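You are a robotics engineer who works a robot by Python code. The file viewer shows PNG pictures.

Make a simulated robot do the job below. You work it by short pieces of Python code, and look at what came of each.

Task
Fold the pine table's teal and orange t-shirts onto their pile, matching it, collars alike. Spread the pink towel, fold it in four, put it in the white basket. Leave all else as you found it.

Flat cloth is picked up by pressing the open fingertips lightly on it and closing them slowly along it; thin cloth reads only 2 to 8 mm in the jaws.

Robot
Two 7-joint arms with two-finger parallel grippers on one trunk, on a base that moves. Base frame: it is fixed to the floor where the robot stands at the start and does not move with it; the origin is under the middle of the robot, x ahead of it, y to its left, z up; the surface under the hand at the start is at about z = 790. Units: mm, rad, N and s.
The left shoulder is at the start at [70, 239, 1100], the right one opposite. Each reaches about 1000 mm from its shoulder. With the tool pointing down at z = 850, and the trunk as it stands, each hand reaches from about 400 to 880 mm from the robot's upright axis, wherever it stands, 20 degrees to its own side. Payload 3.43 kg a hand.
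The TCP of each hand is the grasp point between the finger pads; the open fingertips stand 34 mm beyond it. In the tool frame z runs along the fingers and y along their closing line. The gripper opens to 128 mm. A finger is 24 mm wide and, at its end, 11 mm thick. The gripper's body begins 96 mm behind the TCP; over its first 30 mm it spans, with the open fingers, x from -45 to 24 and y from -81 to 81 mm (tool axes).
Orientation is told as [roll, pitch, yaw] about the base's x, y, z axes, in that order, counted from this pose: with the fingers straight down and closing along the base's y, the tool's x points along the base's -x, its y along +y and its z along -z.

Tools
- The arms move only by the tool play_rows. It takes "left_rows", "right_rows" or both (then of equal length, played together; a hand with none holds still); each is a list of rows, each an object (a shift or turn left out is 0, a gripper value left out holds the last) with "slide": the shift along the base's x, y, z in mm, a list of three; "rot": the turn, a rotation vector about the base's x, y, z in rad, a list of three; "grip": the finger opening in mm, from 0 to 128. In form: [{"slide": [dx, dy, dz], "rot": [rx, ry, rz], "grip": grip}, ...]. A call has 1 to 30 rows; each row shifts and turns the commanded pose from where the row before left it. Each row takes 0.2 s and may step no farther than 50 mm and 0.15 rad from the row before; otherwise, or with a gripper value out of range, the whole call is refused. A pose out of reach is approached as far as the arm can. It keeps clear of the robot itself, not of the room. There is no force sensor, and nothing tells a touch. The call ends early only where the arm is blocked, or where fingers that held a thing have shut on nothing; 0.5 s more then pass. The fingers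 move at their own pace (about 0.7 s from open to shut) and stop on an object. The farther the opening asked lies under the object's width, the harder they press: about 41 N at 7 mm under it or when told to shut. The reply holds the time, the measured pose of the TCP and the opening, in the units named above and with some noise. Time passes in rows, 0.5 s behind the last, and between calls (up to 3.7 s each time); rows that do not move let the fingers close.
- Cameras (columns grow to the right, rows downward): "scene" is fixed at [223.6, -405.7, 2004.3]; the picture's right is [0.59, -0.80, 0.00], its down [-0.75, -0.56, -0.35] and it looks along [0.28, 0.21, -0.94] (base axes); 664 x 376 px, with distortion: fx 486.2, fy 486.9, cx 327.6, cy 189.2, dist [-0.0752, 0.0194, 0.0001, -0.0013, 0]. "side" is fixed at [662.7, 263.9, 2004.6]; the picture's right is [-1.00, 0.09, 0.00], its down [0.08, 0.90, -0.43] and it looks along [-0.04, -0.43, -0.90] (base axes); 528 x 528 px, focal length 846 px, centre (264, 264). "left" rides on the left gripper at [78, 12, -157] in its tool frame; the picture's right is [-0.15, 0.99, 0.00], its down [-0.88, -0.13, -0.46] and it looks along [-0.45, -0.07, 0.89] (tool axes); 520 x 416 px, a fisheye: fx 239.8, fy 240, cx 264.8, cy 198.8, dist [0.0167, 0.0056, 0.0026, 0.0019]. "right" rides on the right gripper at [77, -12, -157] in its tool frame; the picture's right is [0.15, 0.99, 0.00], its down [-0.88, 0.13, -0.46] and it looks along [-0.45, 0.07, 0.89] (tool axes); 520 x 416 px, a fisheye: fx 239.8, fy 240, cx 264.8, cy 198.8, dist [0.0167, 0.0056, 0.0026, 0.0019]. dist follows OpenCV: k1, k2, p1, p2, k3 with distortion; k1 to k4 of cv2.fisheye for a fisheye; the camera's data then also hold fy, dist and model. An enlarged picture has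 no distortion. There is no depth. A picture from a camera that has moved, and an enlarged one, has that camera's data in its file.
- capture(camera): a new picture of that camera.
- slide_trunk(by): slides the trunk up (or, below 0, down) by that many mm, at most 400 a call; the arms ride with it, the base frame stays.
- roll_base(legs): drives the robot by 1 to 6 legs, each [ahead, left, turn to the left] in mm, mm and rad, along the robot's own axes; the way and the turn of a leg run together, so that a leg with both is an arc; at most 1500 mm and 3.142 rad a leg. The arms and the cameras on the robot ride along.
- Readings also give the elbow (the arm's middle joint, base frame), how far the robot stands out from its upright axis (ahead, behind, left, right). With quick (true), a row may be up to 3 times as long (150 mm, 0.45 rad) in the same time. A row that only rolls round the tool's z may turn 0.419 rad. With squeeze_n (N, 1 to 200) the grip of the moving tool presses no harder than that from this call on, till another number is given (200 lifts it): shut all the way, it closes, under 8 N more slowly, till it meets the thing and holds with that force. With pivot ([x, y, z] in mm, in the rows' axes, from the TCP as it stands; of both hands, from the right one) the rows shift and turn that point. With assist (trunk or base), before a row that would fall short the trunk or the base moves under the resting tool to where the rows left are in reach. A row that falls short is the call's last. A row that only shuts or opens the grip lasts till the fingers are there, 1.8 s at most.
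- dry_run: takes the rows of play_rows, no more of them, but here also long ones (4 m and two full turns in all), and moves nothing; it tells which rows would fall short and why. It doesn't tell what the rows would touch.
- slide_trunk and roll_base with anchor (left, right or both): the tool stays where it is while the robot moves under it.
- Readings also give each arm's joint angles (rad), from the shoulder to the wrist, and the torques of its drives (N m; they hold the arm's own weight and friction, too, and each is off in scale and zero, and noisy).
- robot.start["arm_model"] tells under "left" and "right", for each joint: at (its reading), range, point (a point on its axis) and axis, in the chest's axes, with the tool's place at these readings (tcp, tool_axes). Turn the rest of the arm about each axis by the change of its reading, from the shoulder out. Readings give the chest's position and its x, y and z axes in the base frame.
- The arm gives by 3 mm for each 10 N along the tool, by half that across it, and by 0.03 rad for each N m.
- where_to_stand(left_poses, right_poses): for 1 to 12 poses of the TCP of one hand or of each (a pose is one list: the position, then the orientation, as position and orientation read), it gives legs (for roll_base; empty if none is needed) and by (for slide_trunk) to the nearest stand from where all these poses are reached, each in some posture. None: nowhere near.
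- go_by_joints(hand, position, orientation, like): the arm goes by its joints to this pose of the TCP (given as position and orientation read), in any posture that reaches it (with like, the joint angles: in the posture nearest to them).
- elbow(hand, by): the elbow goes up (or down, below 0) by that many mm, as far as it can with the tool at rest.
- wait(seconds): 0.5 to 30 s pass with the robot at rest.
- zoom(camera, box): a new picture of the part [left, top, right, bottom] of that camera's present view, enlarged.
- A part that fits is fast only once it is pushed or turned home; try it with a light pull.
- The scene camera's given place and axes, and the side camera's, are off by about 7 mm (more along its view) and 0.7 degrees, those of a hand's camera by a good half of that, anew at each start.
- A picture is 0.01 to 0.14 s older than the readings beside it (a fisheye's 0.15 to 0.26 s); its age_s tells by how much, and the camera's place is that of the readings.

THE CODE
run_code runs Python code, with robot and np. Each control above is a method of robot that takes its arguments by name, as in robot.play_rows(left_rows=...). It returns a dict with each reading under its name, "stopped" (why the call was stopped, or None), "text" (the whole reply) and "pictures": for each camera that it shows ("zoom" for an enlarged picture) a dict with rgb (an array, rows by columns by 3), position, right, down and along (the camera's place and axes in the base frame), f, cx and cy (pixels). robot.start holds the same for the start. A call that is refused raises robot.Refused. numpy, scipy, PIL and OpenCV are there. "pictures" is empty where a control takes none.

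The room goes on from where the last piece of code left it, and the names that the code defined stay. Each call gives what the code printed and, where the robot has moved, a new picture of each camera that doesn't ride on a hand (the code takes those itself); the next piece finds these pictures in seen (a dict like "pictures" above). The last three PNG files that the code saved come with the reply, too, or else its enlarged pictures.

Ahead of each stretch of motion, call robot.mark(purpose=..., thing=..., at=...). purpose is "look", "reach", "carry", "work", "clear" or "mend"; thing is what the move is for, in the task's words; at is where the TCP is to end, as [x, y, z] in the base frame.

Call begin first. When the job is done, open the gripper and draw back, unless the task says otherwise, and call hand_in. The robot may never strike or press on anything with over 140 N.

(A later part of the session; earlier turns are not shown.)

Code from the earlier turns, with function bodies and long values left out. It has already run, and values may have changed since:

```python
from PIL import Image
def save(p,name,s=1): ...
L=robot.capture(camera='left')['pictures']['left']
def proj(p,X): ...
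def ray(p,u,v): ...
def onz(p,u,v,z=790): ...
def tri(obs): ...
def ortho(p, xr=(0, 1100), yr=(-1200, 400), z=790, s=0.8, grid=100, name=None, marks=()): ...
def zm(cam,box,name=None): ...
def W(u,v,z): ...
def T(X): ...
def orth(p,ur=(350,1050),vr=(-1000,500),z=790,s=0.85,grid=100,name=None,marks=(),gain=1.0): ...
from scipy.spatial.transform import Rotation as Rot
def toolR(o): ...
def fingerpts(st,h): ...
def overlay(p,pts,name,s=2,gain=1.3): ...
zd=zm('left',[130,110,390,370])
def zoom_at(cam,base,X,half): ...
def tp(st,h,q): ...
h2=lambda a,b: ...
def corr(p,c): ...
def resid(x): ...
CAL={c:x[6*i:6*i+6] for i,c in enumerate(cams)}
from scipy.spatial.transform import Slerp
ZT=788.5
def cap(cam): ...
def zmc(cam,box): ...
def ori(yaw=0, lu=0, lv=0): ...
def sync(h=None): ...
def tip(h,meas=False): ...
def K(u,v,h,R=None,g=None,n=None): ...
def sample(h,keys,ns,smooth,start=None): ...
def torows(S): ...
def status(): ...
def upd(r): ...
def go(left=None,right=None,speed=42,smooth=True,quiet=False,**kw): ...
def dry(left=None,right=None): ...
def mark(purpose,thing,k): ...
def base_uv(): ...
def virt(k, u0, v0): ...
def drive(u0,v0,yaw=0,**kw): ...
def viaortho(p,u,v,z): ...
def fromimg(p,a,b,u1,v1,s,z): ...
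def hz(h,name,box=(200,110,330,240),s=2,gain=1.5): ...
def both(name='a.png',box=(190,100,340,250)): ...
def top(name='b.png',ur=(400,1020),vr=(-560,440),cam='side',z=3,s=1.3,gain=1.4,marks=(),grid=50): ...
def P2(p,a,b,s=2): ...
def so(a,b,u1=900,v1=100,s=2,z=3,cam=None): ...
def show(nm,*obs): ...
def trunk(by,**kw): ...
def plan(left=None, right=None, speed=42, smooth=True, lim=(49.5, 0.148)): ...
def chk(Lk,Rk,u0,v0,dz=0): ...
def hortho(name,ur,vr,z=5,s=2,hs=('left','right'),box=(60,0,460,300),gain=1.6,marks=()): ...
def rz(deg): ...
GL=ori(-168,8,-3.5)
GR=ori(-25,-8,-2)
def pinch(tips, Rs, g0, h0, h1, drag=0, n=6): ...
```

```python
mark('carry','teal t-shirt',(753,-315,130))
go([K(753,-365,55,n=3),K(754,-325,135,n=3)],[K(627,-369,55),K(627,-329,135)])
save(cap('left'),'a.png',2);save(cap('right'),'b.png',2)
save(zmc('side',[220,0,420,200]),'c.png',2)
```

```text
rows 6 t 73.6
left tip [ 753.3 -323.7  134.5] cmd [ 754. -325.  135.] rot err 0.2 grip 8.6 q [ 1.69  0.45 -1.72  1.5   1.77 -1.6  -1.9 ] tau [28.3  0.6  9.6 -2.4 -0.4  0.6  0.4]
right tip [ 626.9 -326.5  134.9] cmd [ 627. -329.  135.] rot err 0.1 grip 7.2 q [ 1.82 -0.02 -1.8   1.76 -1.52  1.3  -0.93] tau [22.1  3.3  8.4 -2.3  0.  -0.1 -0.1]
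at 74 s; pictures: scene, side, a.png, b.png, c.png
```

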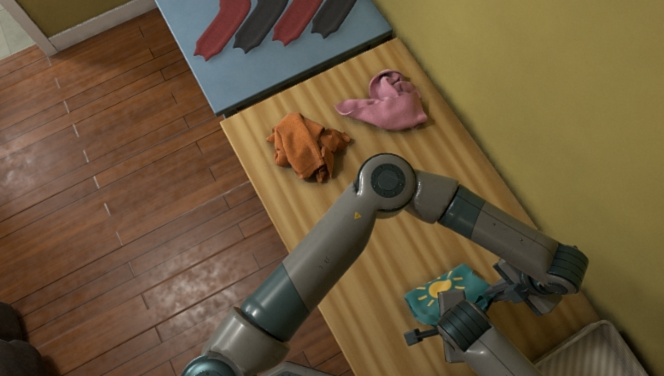

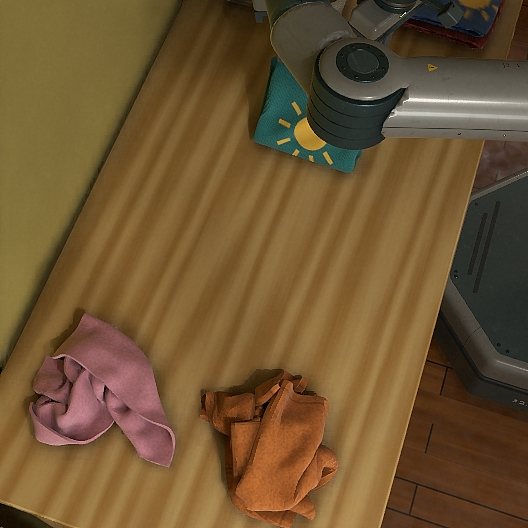

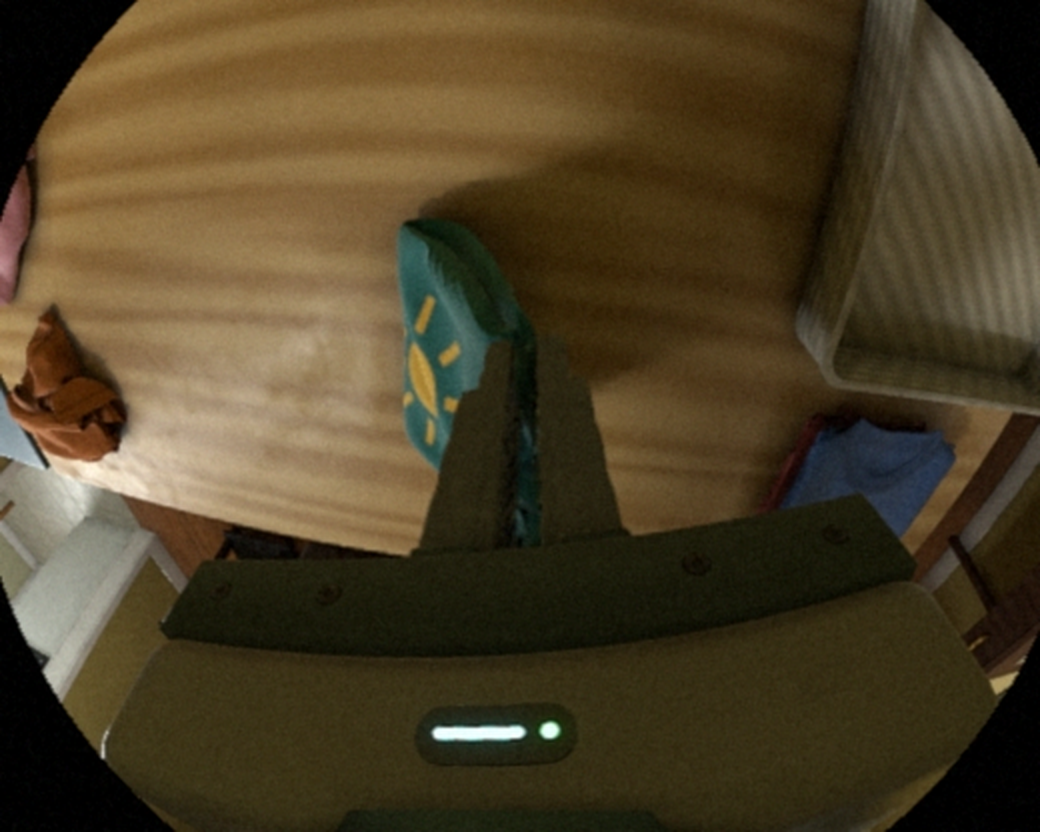

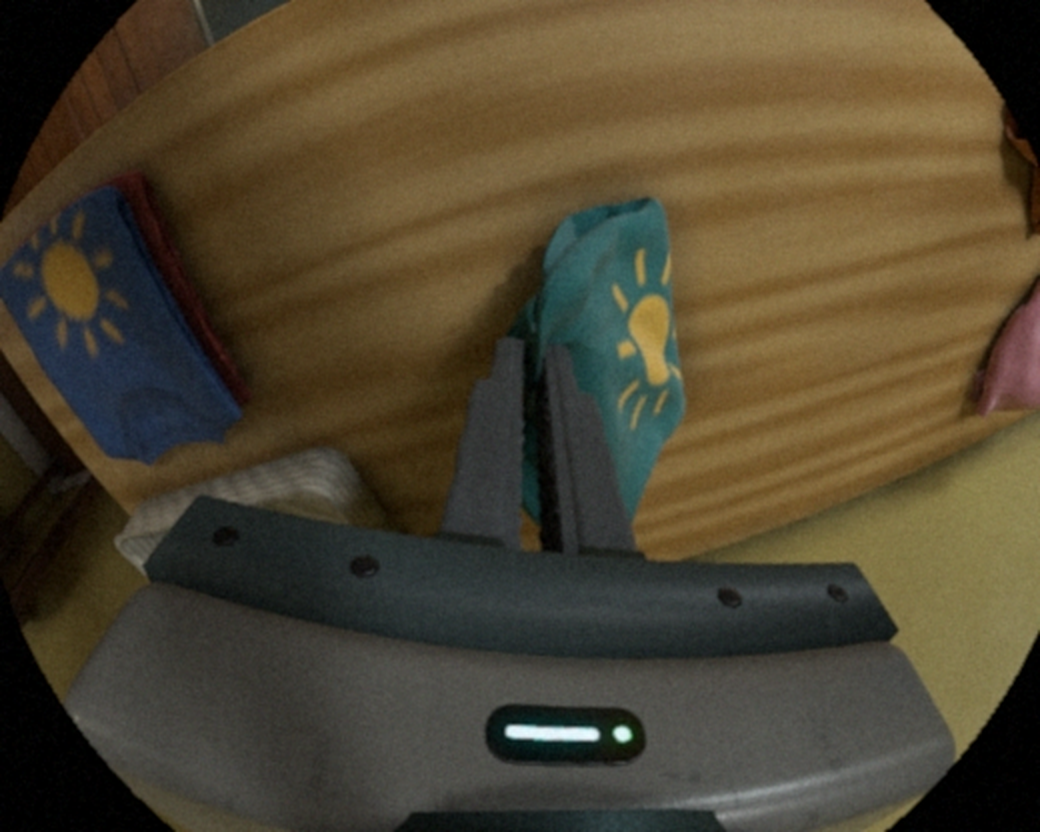

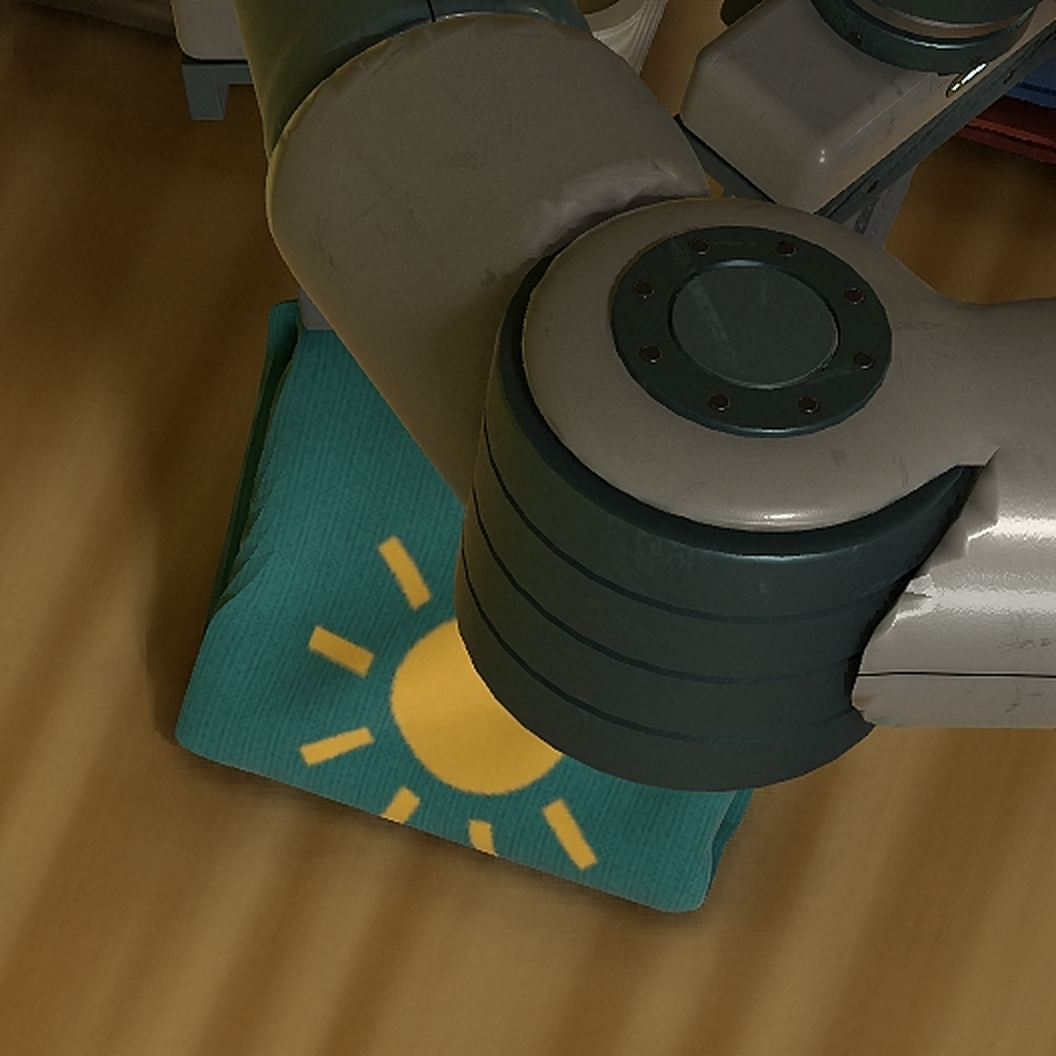

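```python
def pair(cu,cv,h,ang,half,RL,RR,n=None,g=None,dh=0):
    d=rz(ang)[:2,:2]@np.array(half)
    return K(cu+d[0],cv+d[1],h+dh,RL,g,n),K(cu-d[0],cv-d[1],h-dh,RR,g,n)
def two(ks,**kw): return go([k[0] for k in ks],[k[1] for k in ks],**kw)
def dtwo(ks): return dry([k[0] for k in ks],[k[1] for k in ks])
half=(63.5,2)
GRe=ori(46,2,-8)
sl=Slerp([0,91],Rot.from_matrix([GR,GRe]))
ks=[pair(cu,cv,h,a,half,rz(a)@GL,sl(a).as_matrix(),n=n) for cu,cv,h,a,n in [(682,-315,215,8,3),(630,-400,245,35,4),(545,-540,245,68,4),(462,-635,238,91,5)]]
kend=pair(616,-635,52,91,half,rz(91)@GL,GRe)
d=dtwo(ks+[kend])
if d['text'].startswith('every'):
    mark('carry','teal t-shirt',(614,-572,52))
    two(ks)
    save(cap('left'),'a.png',2);save(cap('right'),'b.png',2)
```

```text
every row is in reach
rows 17 t 79.0
left tip [ 458.  -571.7  238.5] cmd [ 458.9 -571.5  238. ] rot err 0.1 grip 8.3 q [ 2.12  0.09 -1.71  2.14  2.   -1.07  0.6 ] tau [19.   4.9  7.8 -4.6 -0.6  0.8  0.4]
right tip [ 466.3 -698.1  238.2] cmd [ 465.1 -698.5  238. ] rot err 0.5 grip 6.8 q [ 1.87  1.06 -1.46  2.52 -1.14  1.53 -2.46] tau [13.5 -4.3  5.8 -4.1  0.1 -0.1 -0.1]
at 80 s; pictures: scene, side, a.png, b.png
```

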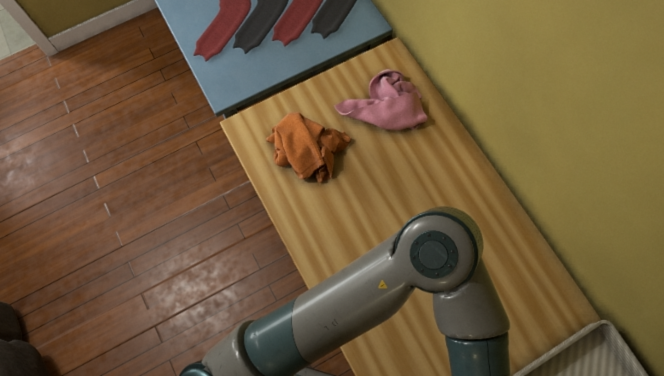

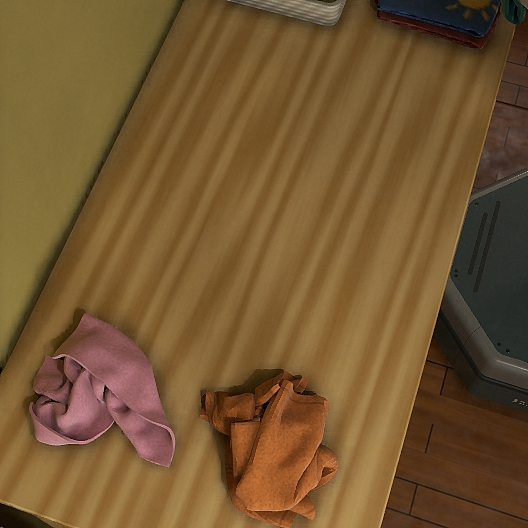

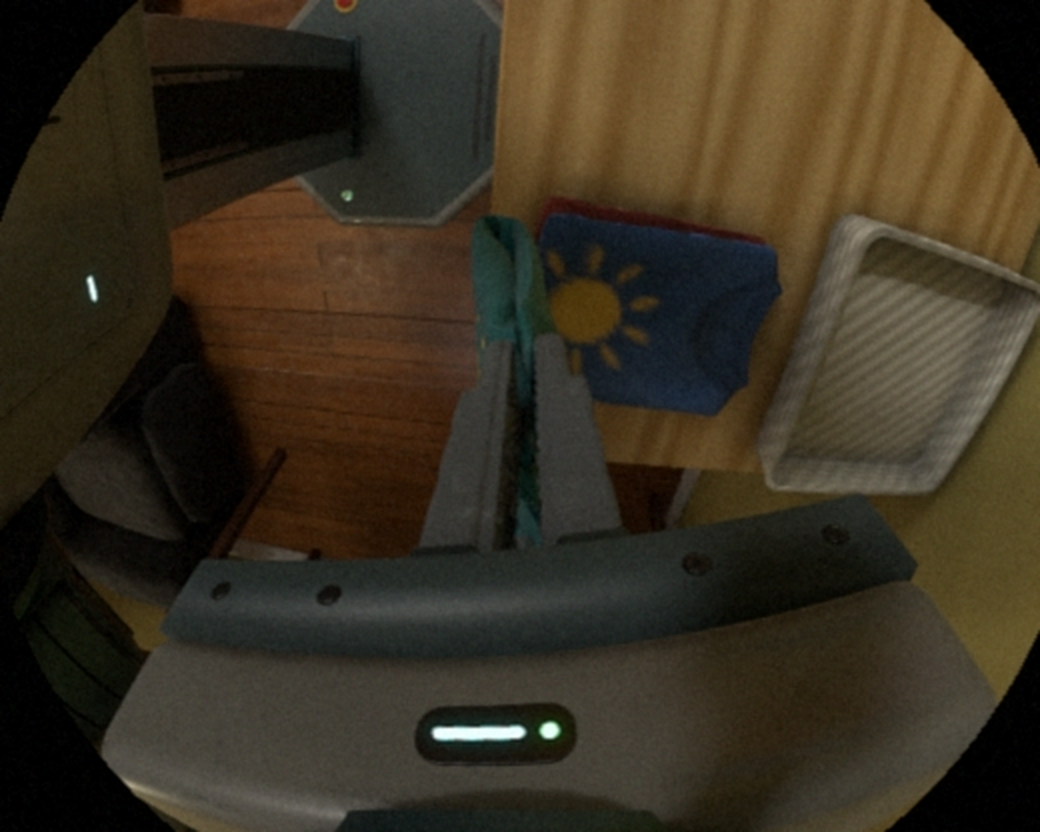

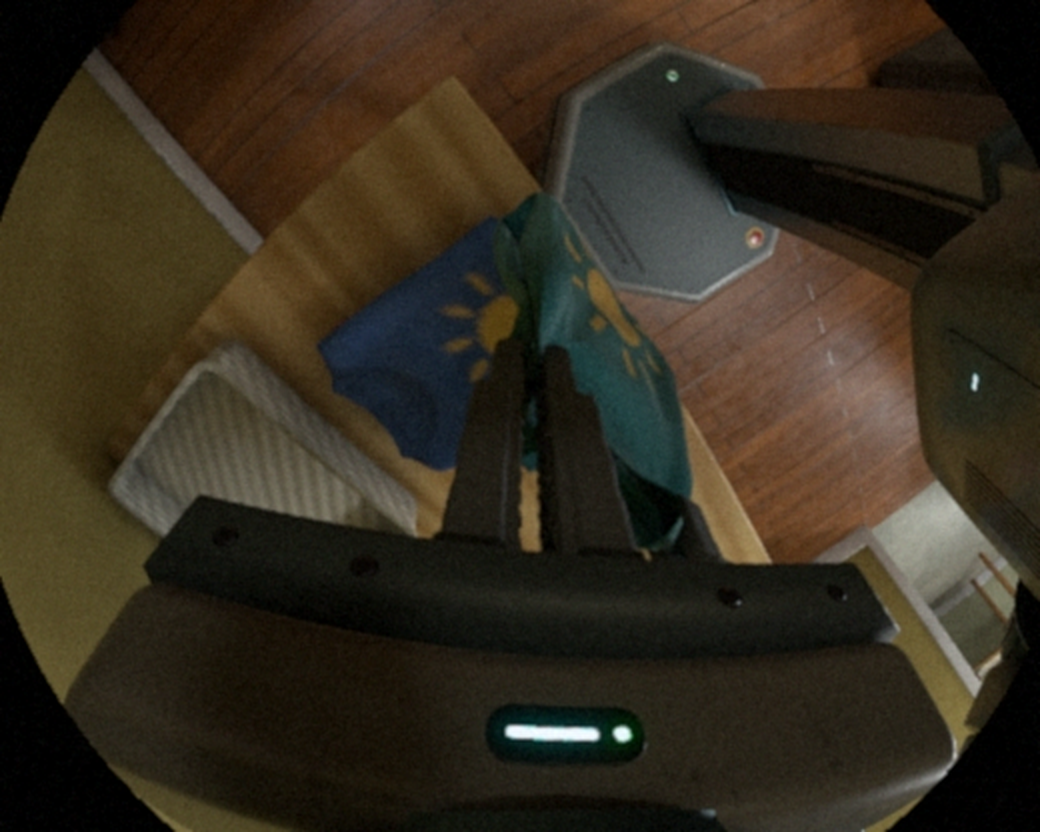

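```python
pl,_=hz('left','a.png',(200,70,330,200))
ps=zmc('side',[468,0,528,60]);save(ps,'b.png',2)
hortho('c.png',(380,730),(-800,-480),z=35,s=2)
```

```text
at 80 s; pictures: a.png, b.png, c.png
```

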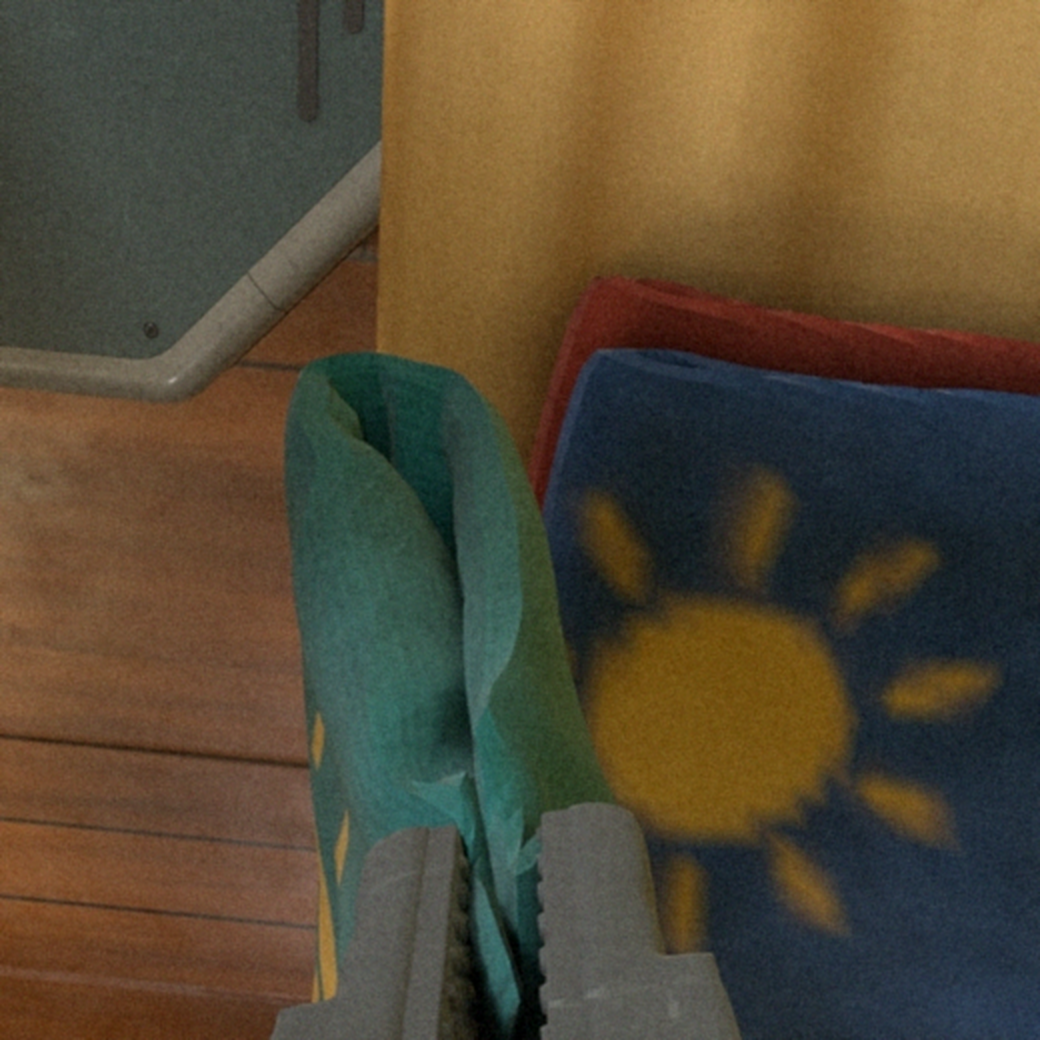

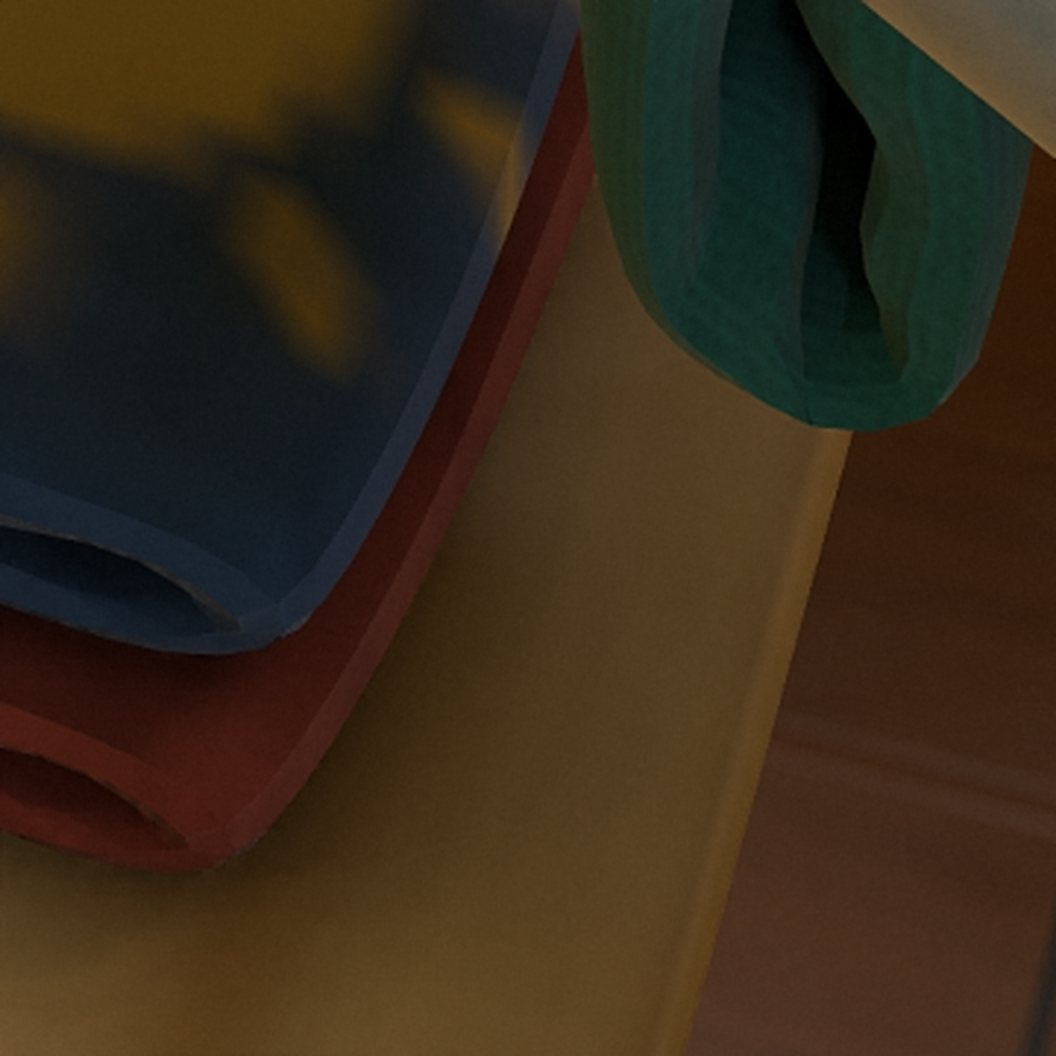

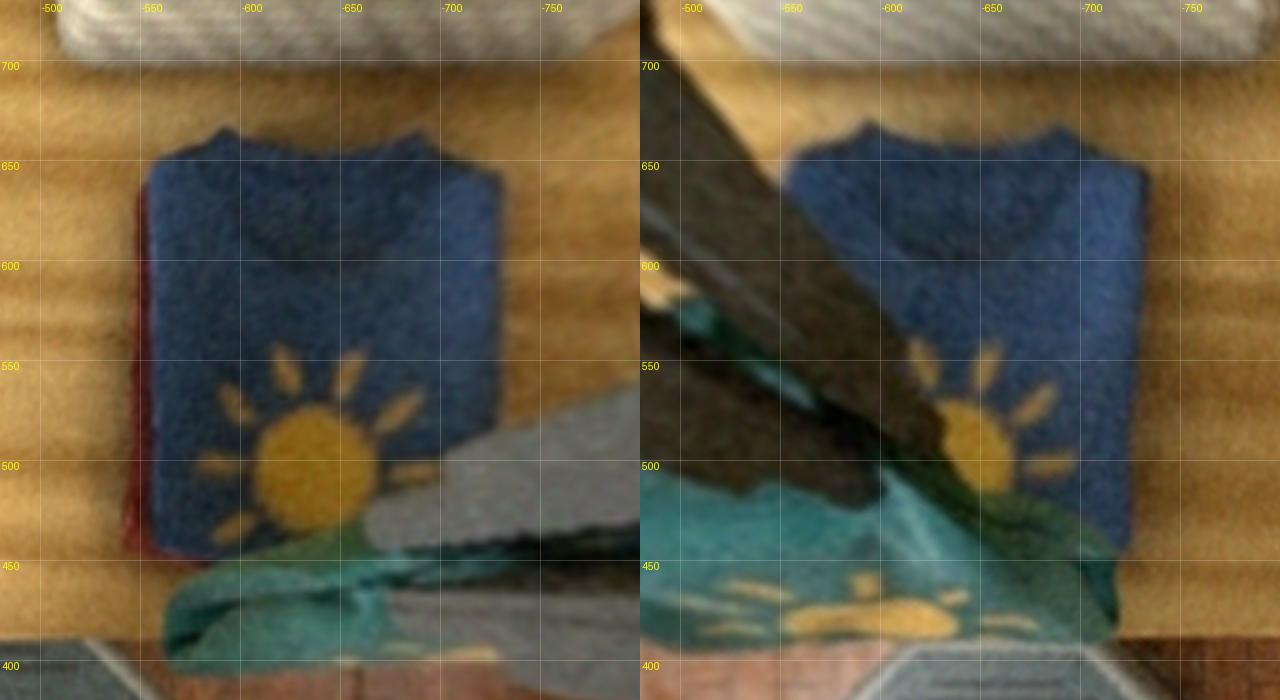

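```python
RLe=rz(91)@GL
ks=[pair(cu,-635,h,91,half,RLe,GRe,n=n) for cu,h,n in [(497,205,3),(545,176,3),(587,132,3),(611,82,3),(617,46,3)]]
mark('carry','teal t-shirt',(614,-572,46))
two(ks)
save(cap('left'),'a.png',2)
ps=zmc('side',[365,0,510,60]);save(ps,'b.png',2)
hortho('c.png',(380,730),(-800,-480),z=50,s=2)
```

```text
rows 15 t 83.2
left tip [ 612.4 -572.4   51.3] cmd [ 613.9 -571.5   46. ] rot err 0.4 grip 8.3 q [ 1.75  0.08 -1.99  1.78  1.73 -0.99  0.27] tau [19.3  2.2  4.4 -2.2 -0.5  0.1  0.2]
right tip [ 619.5 -697.4   51.2] cmd [ 620.1 -698.5   46. ] rot err 0.2 grip 6.8 q [ 1.49  0.93 -1.67  2.1  -1.61  1.34 -2.79] tau [13.1  0.9  3.8 -0.3 -0.   0.2 -0.1]
at 84 s; pictures: scene, side, a.png, b.png, c.png
```

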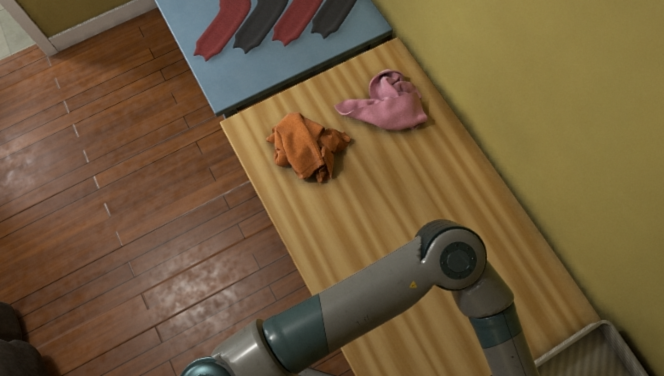

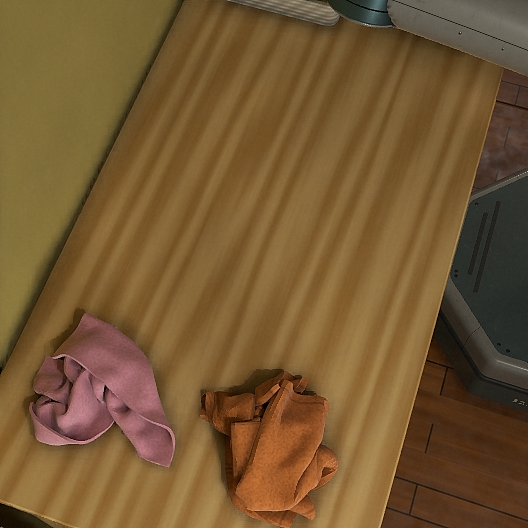

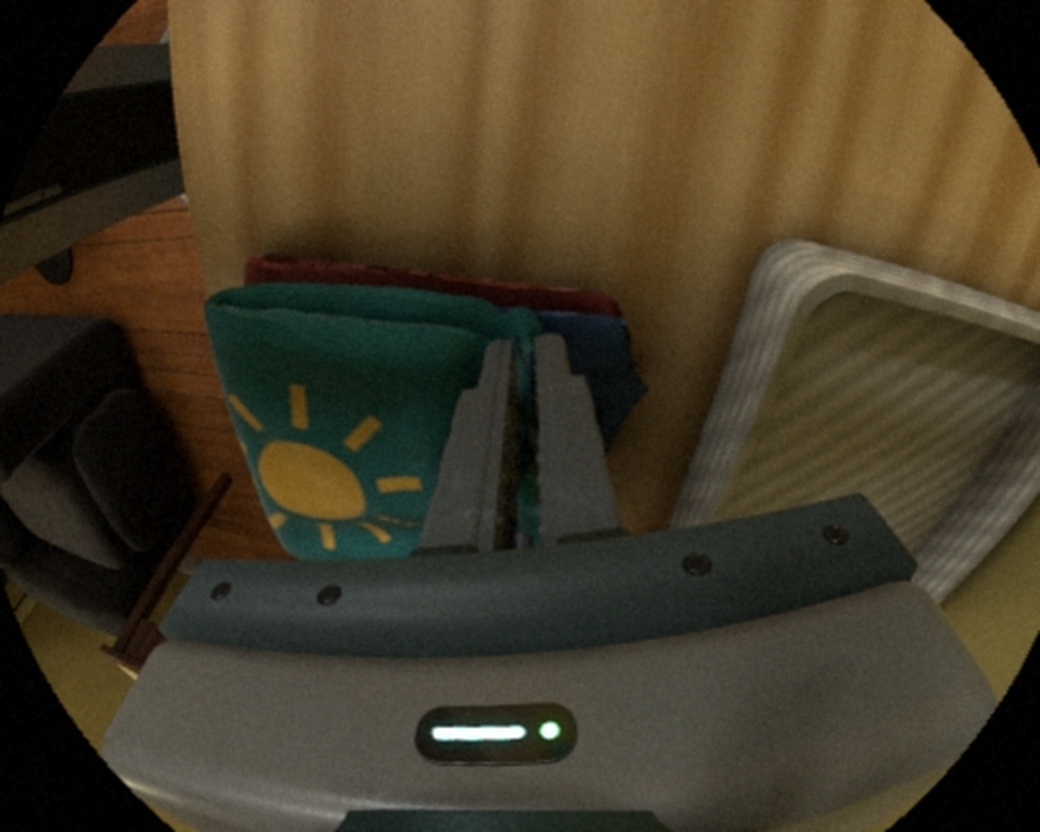

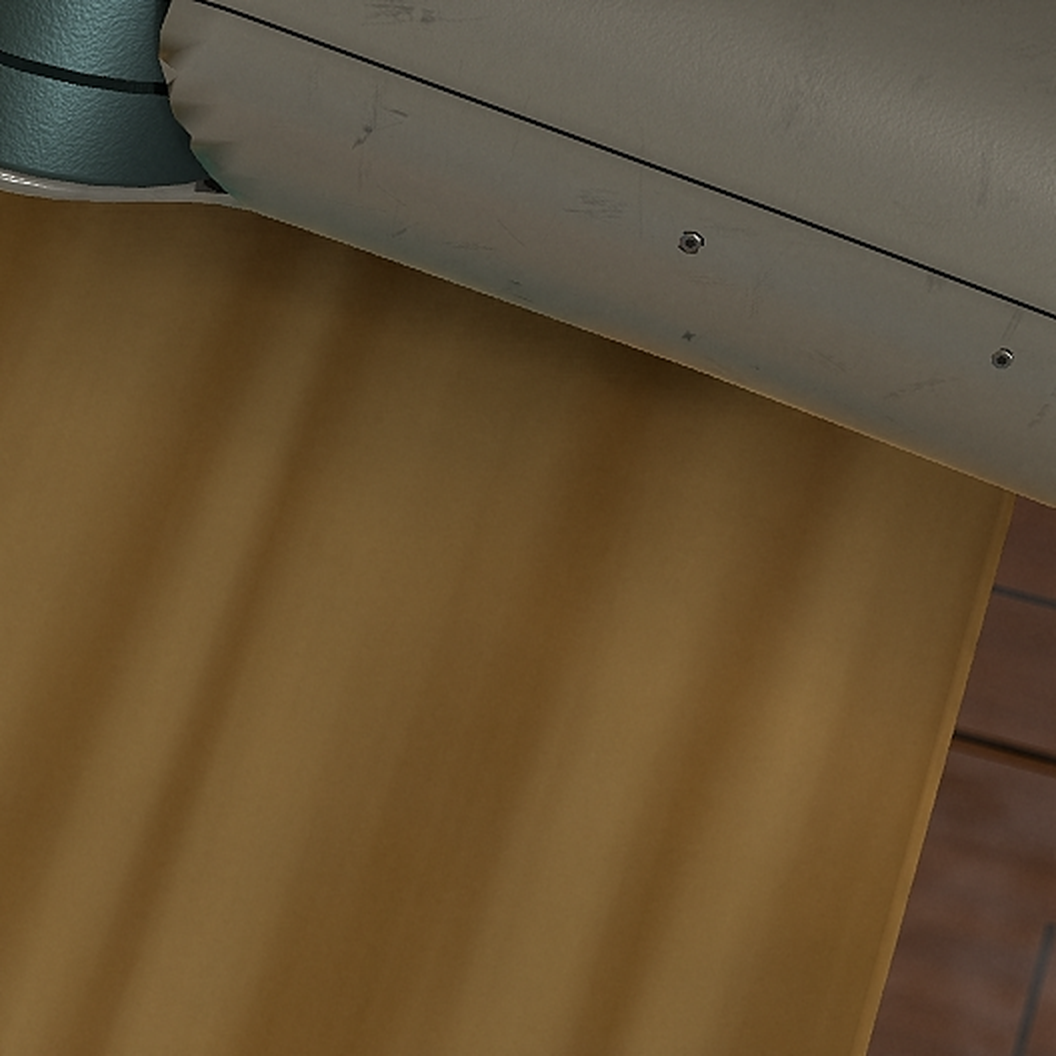

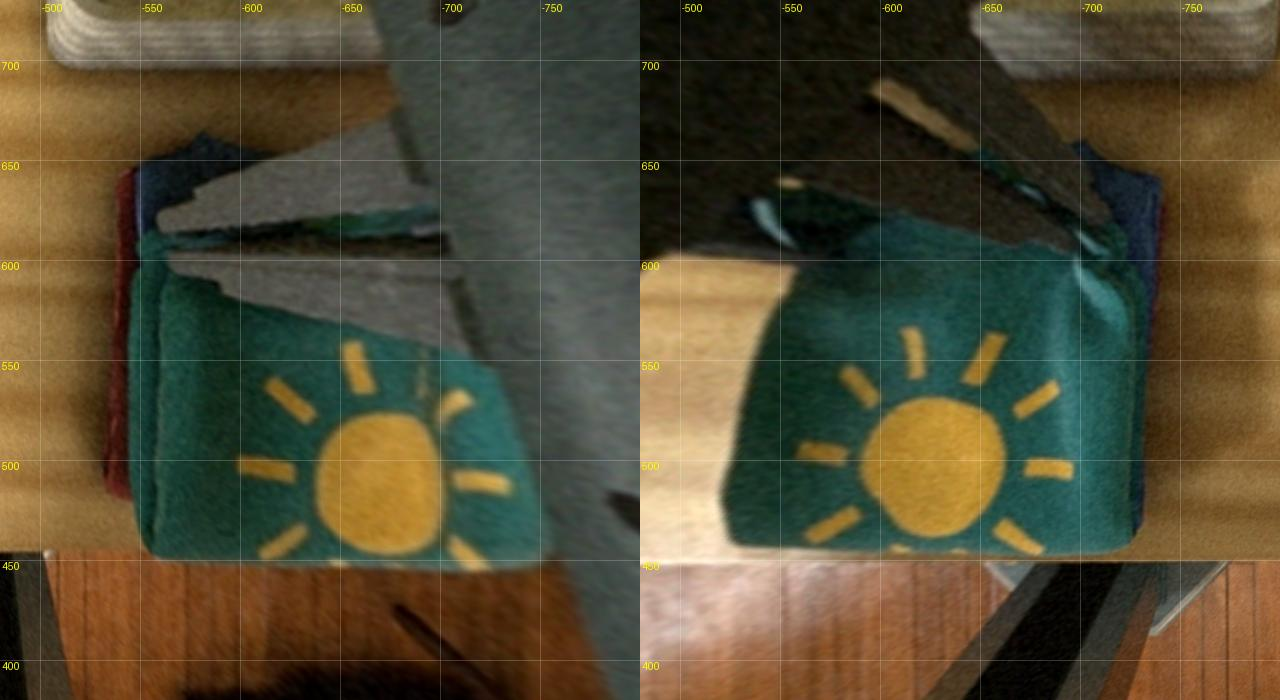

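```python
mark('clear','teal t-shirt',(636,-567,62))
go([K(614,-571.5,60,n=2),K(634,-567,62,g=50,n=3)],[K(620,-698.5,60,n=2),K(634,-713,62,g=50,n=3)],smooth=False)
both(box=(130,60,400,330))
hortho('c.png',(380,730),(-800,-480),z=55,s=2)
```

```text
rows 6 t 85.7
left tip [ 632.9 -566.5   62.6] cmd [ 634. -567.   62.] rot err 0.1 grip 50.4 q [ 1.77  0.1  -1.98  1.74  1.78 -1.02  0.2 ] tau [25.2  2.2  9.  -3.  -0.5  0.9  0.2]
right tip [ 634.3 -712.6   62.3] cmd [ 634. -713.   62.] rot err 0.1 grip 49.7 q [ 1.51  0.95 -1.65  2.05 -1.58  1.36 -2.85] tau [18.4  0.4  8.3  0.3  0.1 -0.1  0. ]
at 86 s; pictures: scene, side, a.png, c.png
```

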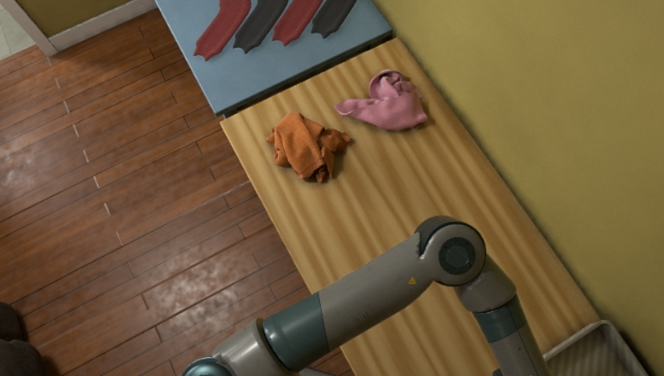

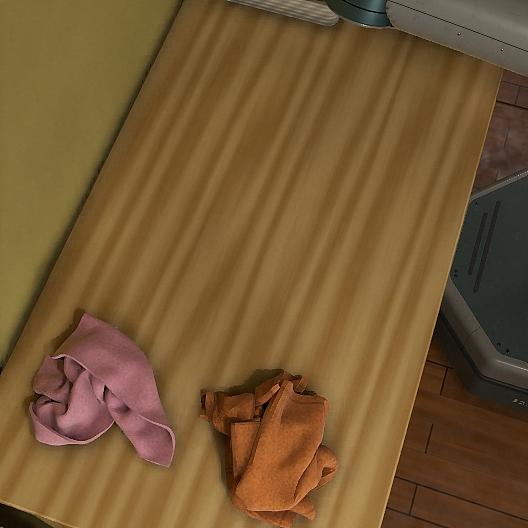

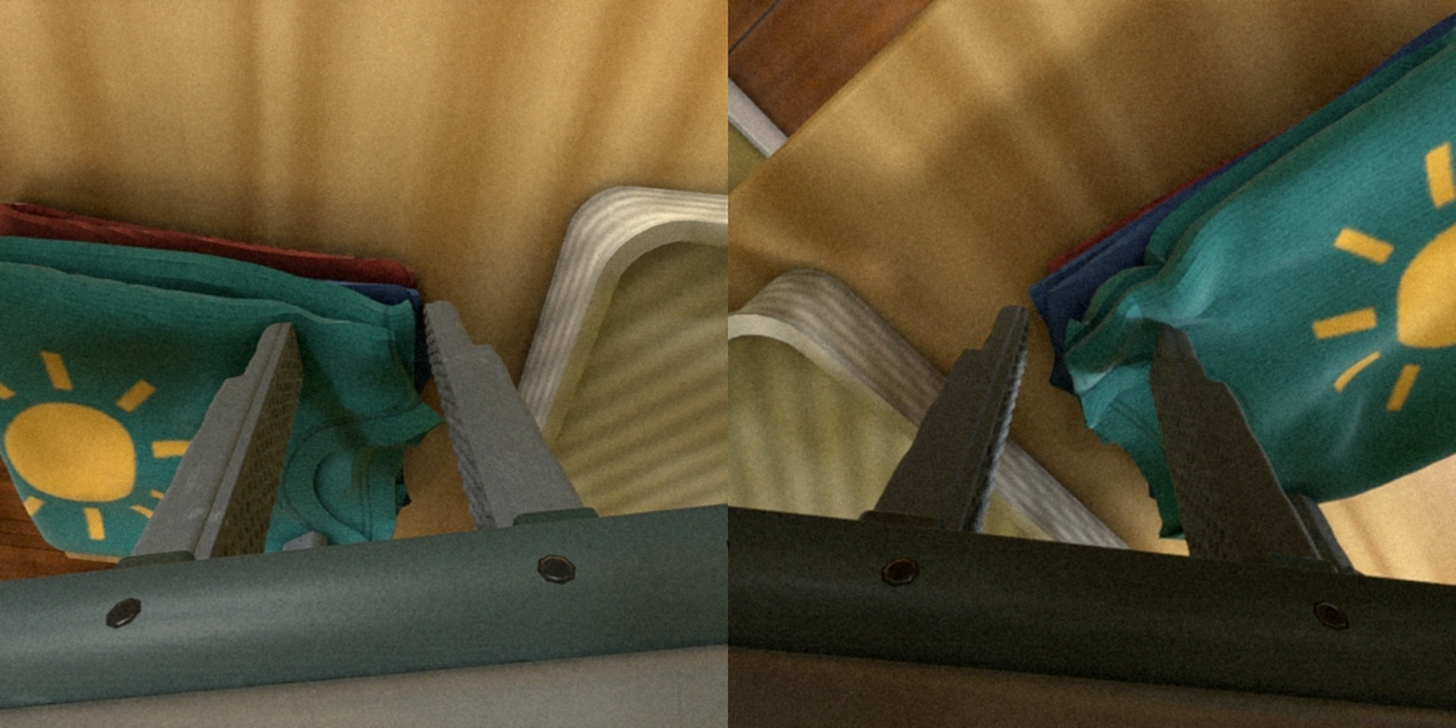

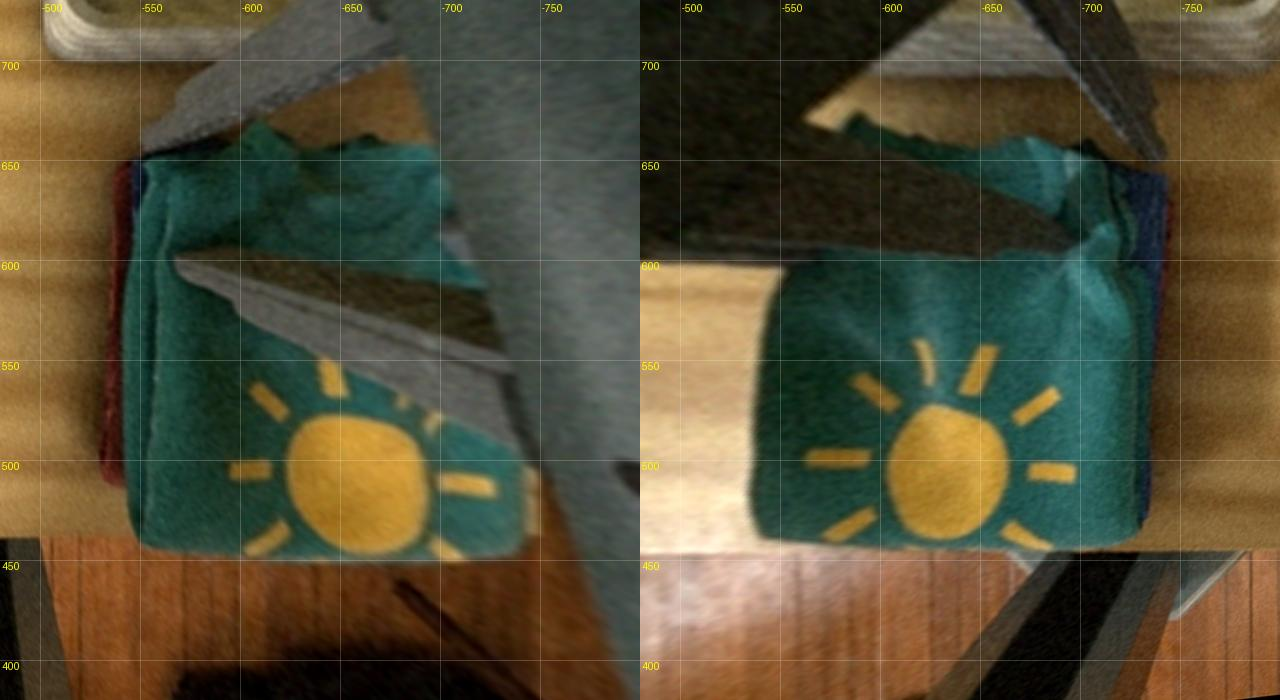

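```python
mark('clear','teal t-shirt',(620,-330,200))
go([K(640,-565,110,g=56,n=2),K(630,-450,190,ori(-45),n=4),K(620,-330,200,ori(-20),n=4)],[K(640,-716,110,g=56,n=2),K(625,-720,170,ori(20),n=4),K(610,-700,200,ori(-10),n=4)])
hz('right','a.png',(170,20,380,230))
ps=zmc('side',[365,0,510,60]);save(ps,'b.png',2)
hortho('c.png',(380,730),(-800,-480),z=60,s=2,box=(20,0,500,300))
```

```text
rows 11 t 88.6
left tip [ 618.6 -329.7  200.1] cmd [ 620. -330.  200.] rot err 0.2 grip 56.2 q [ 2.18  0.54 -2.12  2.1   1.94 -1.16  0.99] tau [21.1 -2.1  7.2 -4.1 -0.7  0.6  0.4]
right tip [ 609.8 -698.   200.3] cmd [ 610. -700.  200.] rot err 0.3 grip 56.2 q [ 1.81  0.87 -1.62  2.16 -1.38  1.59 -1.68] tau [19.  -3.2  8.  -2.7  0.1  0.1  0. ]
at 89 s; pictures: scene, side, a.png, b.png, c.png
```

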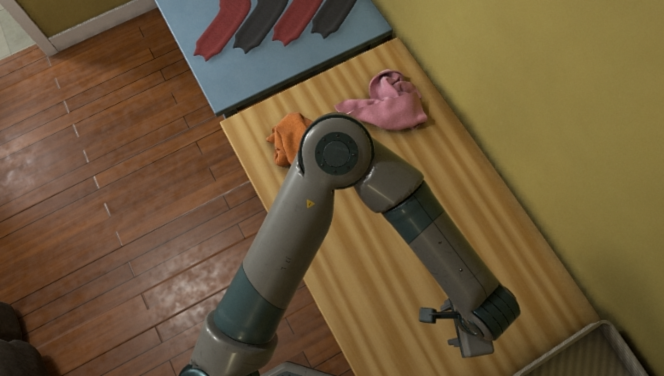

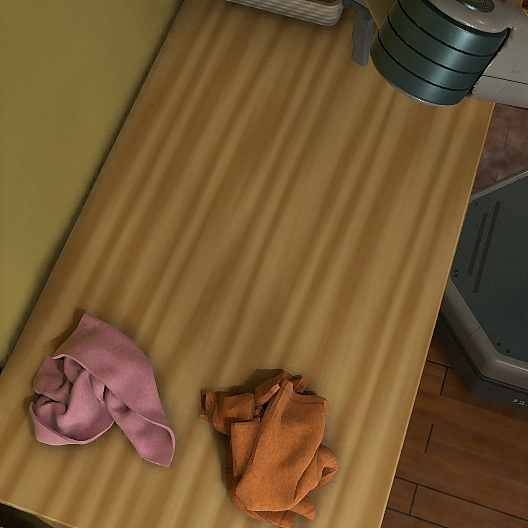

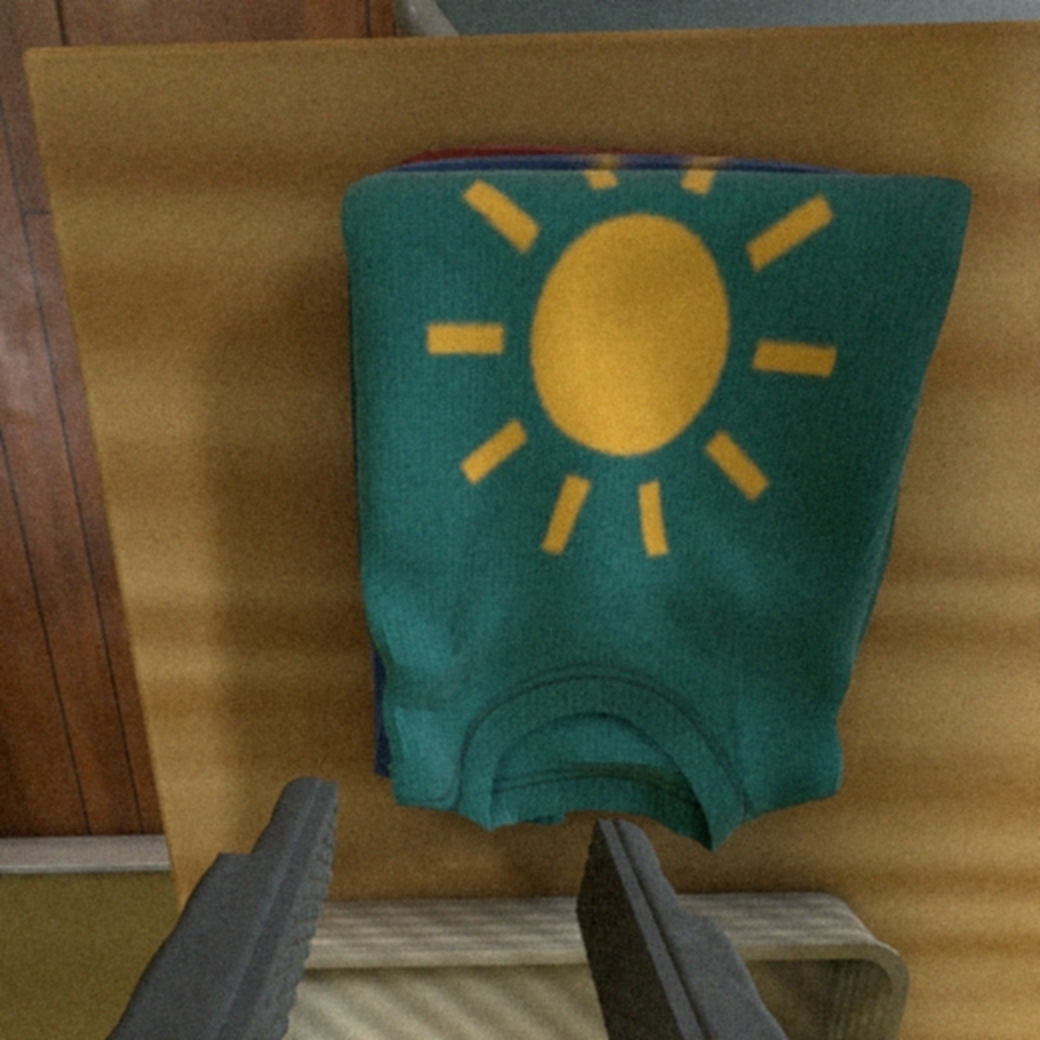

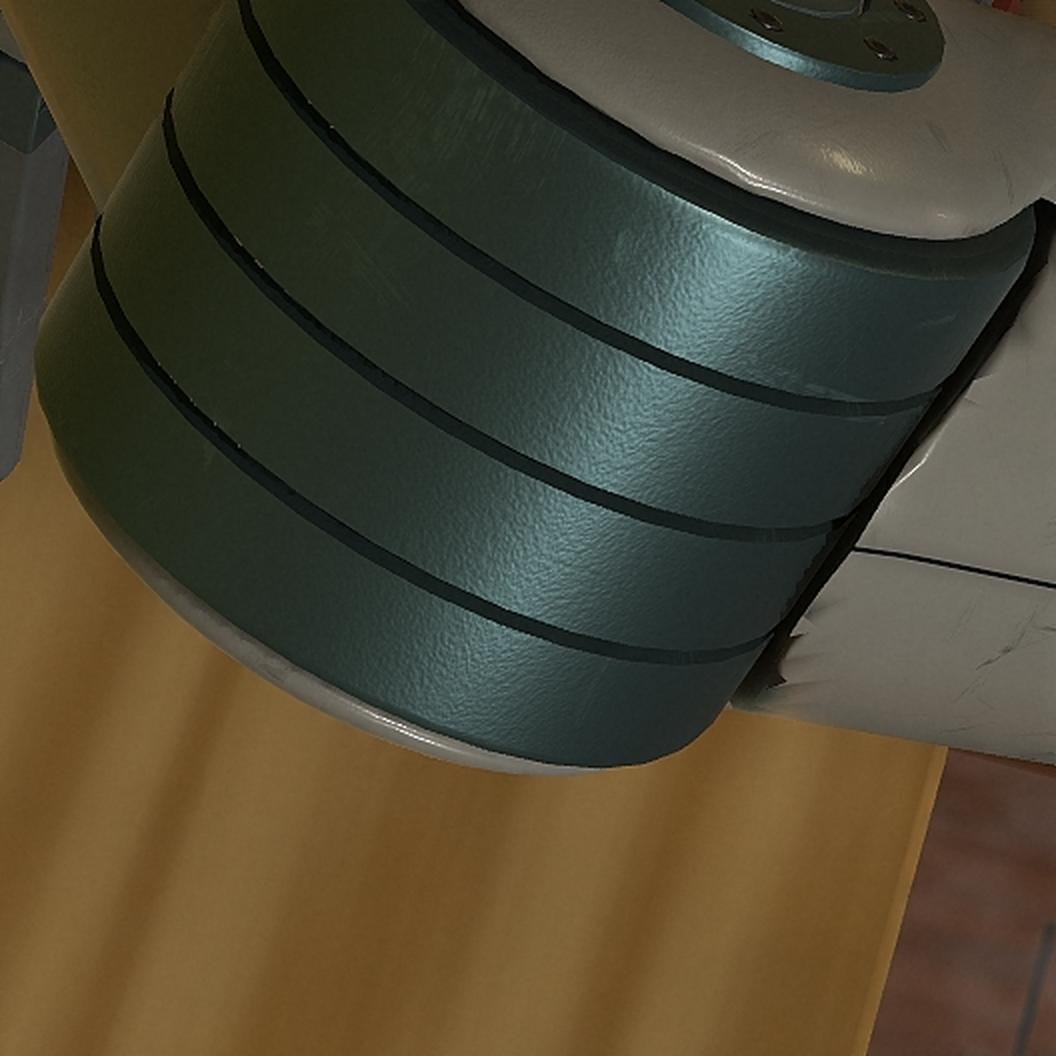

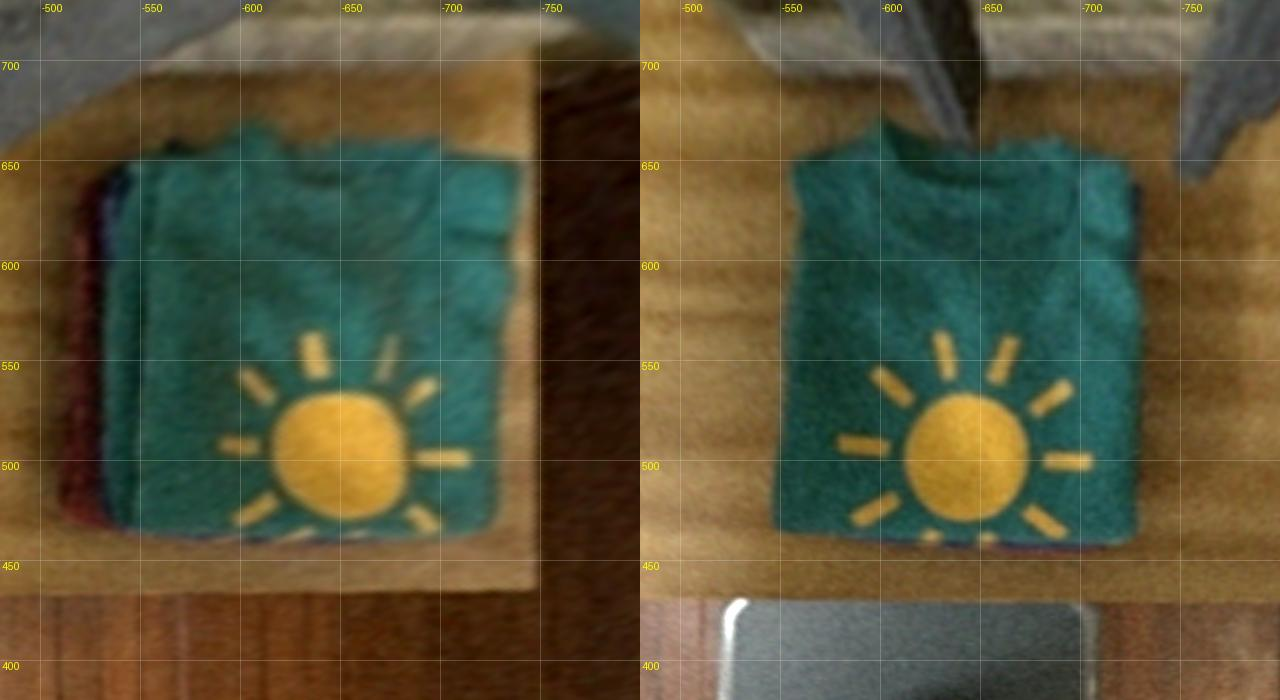

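```python
def bright(p,name,s=2,gain=1.6,gam=0.8):
    a=(np.clip(p['rgb']/255.*gain,0,1)**gam*255).astype(np.uint8);im=Image.fromarray(a);im.resize((int(im.width*s),int(im.height*s)),Image.LANCZOS).save(name)
oa=zmc('side',[190,365,353,528]);bright(oa,'a.png',2.4,1.3)
ob=zmc('scene',[258,105,360,190]);bright(ob,'b.png',2.2,1.3)
bright(corr(L,CAL['left']) if False else zd,'tmp.jpg')
oc=zmc('side',[20,300,190,470]);bright(oc,'c.png',2,1.3)
```

```text
at 89 s; pictures: a.png, b.png, c.png
```

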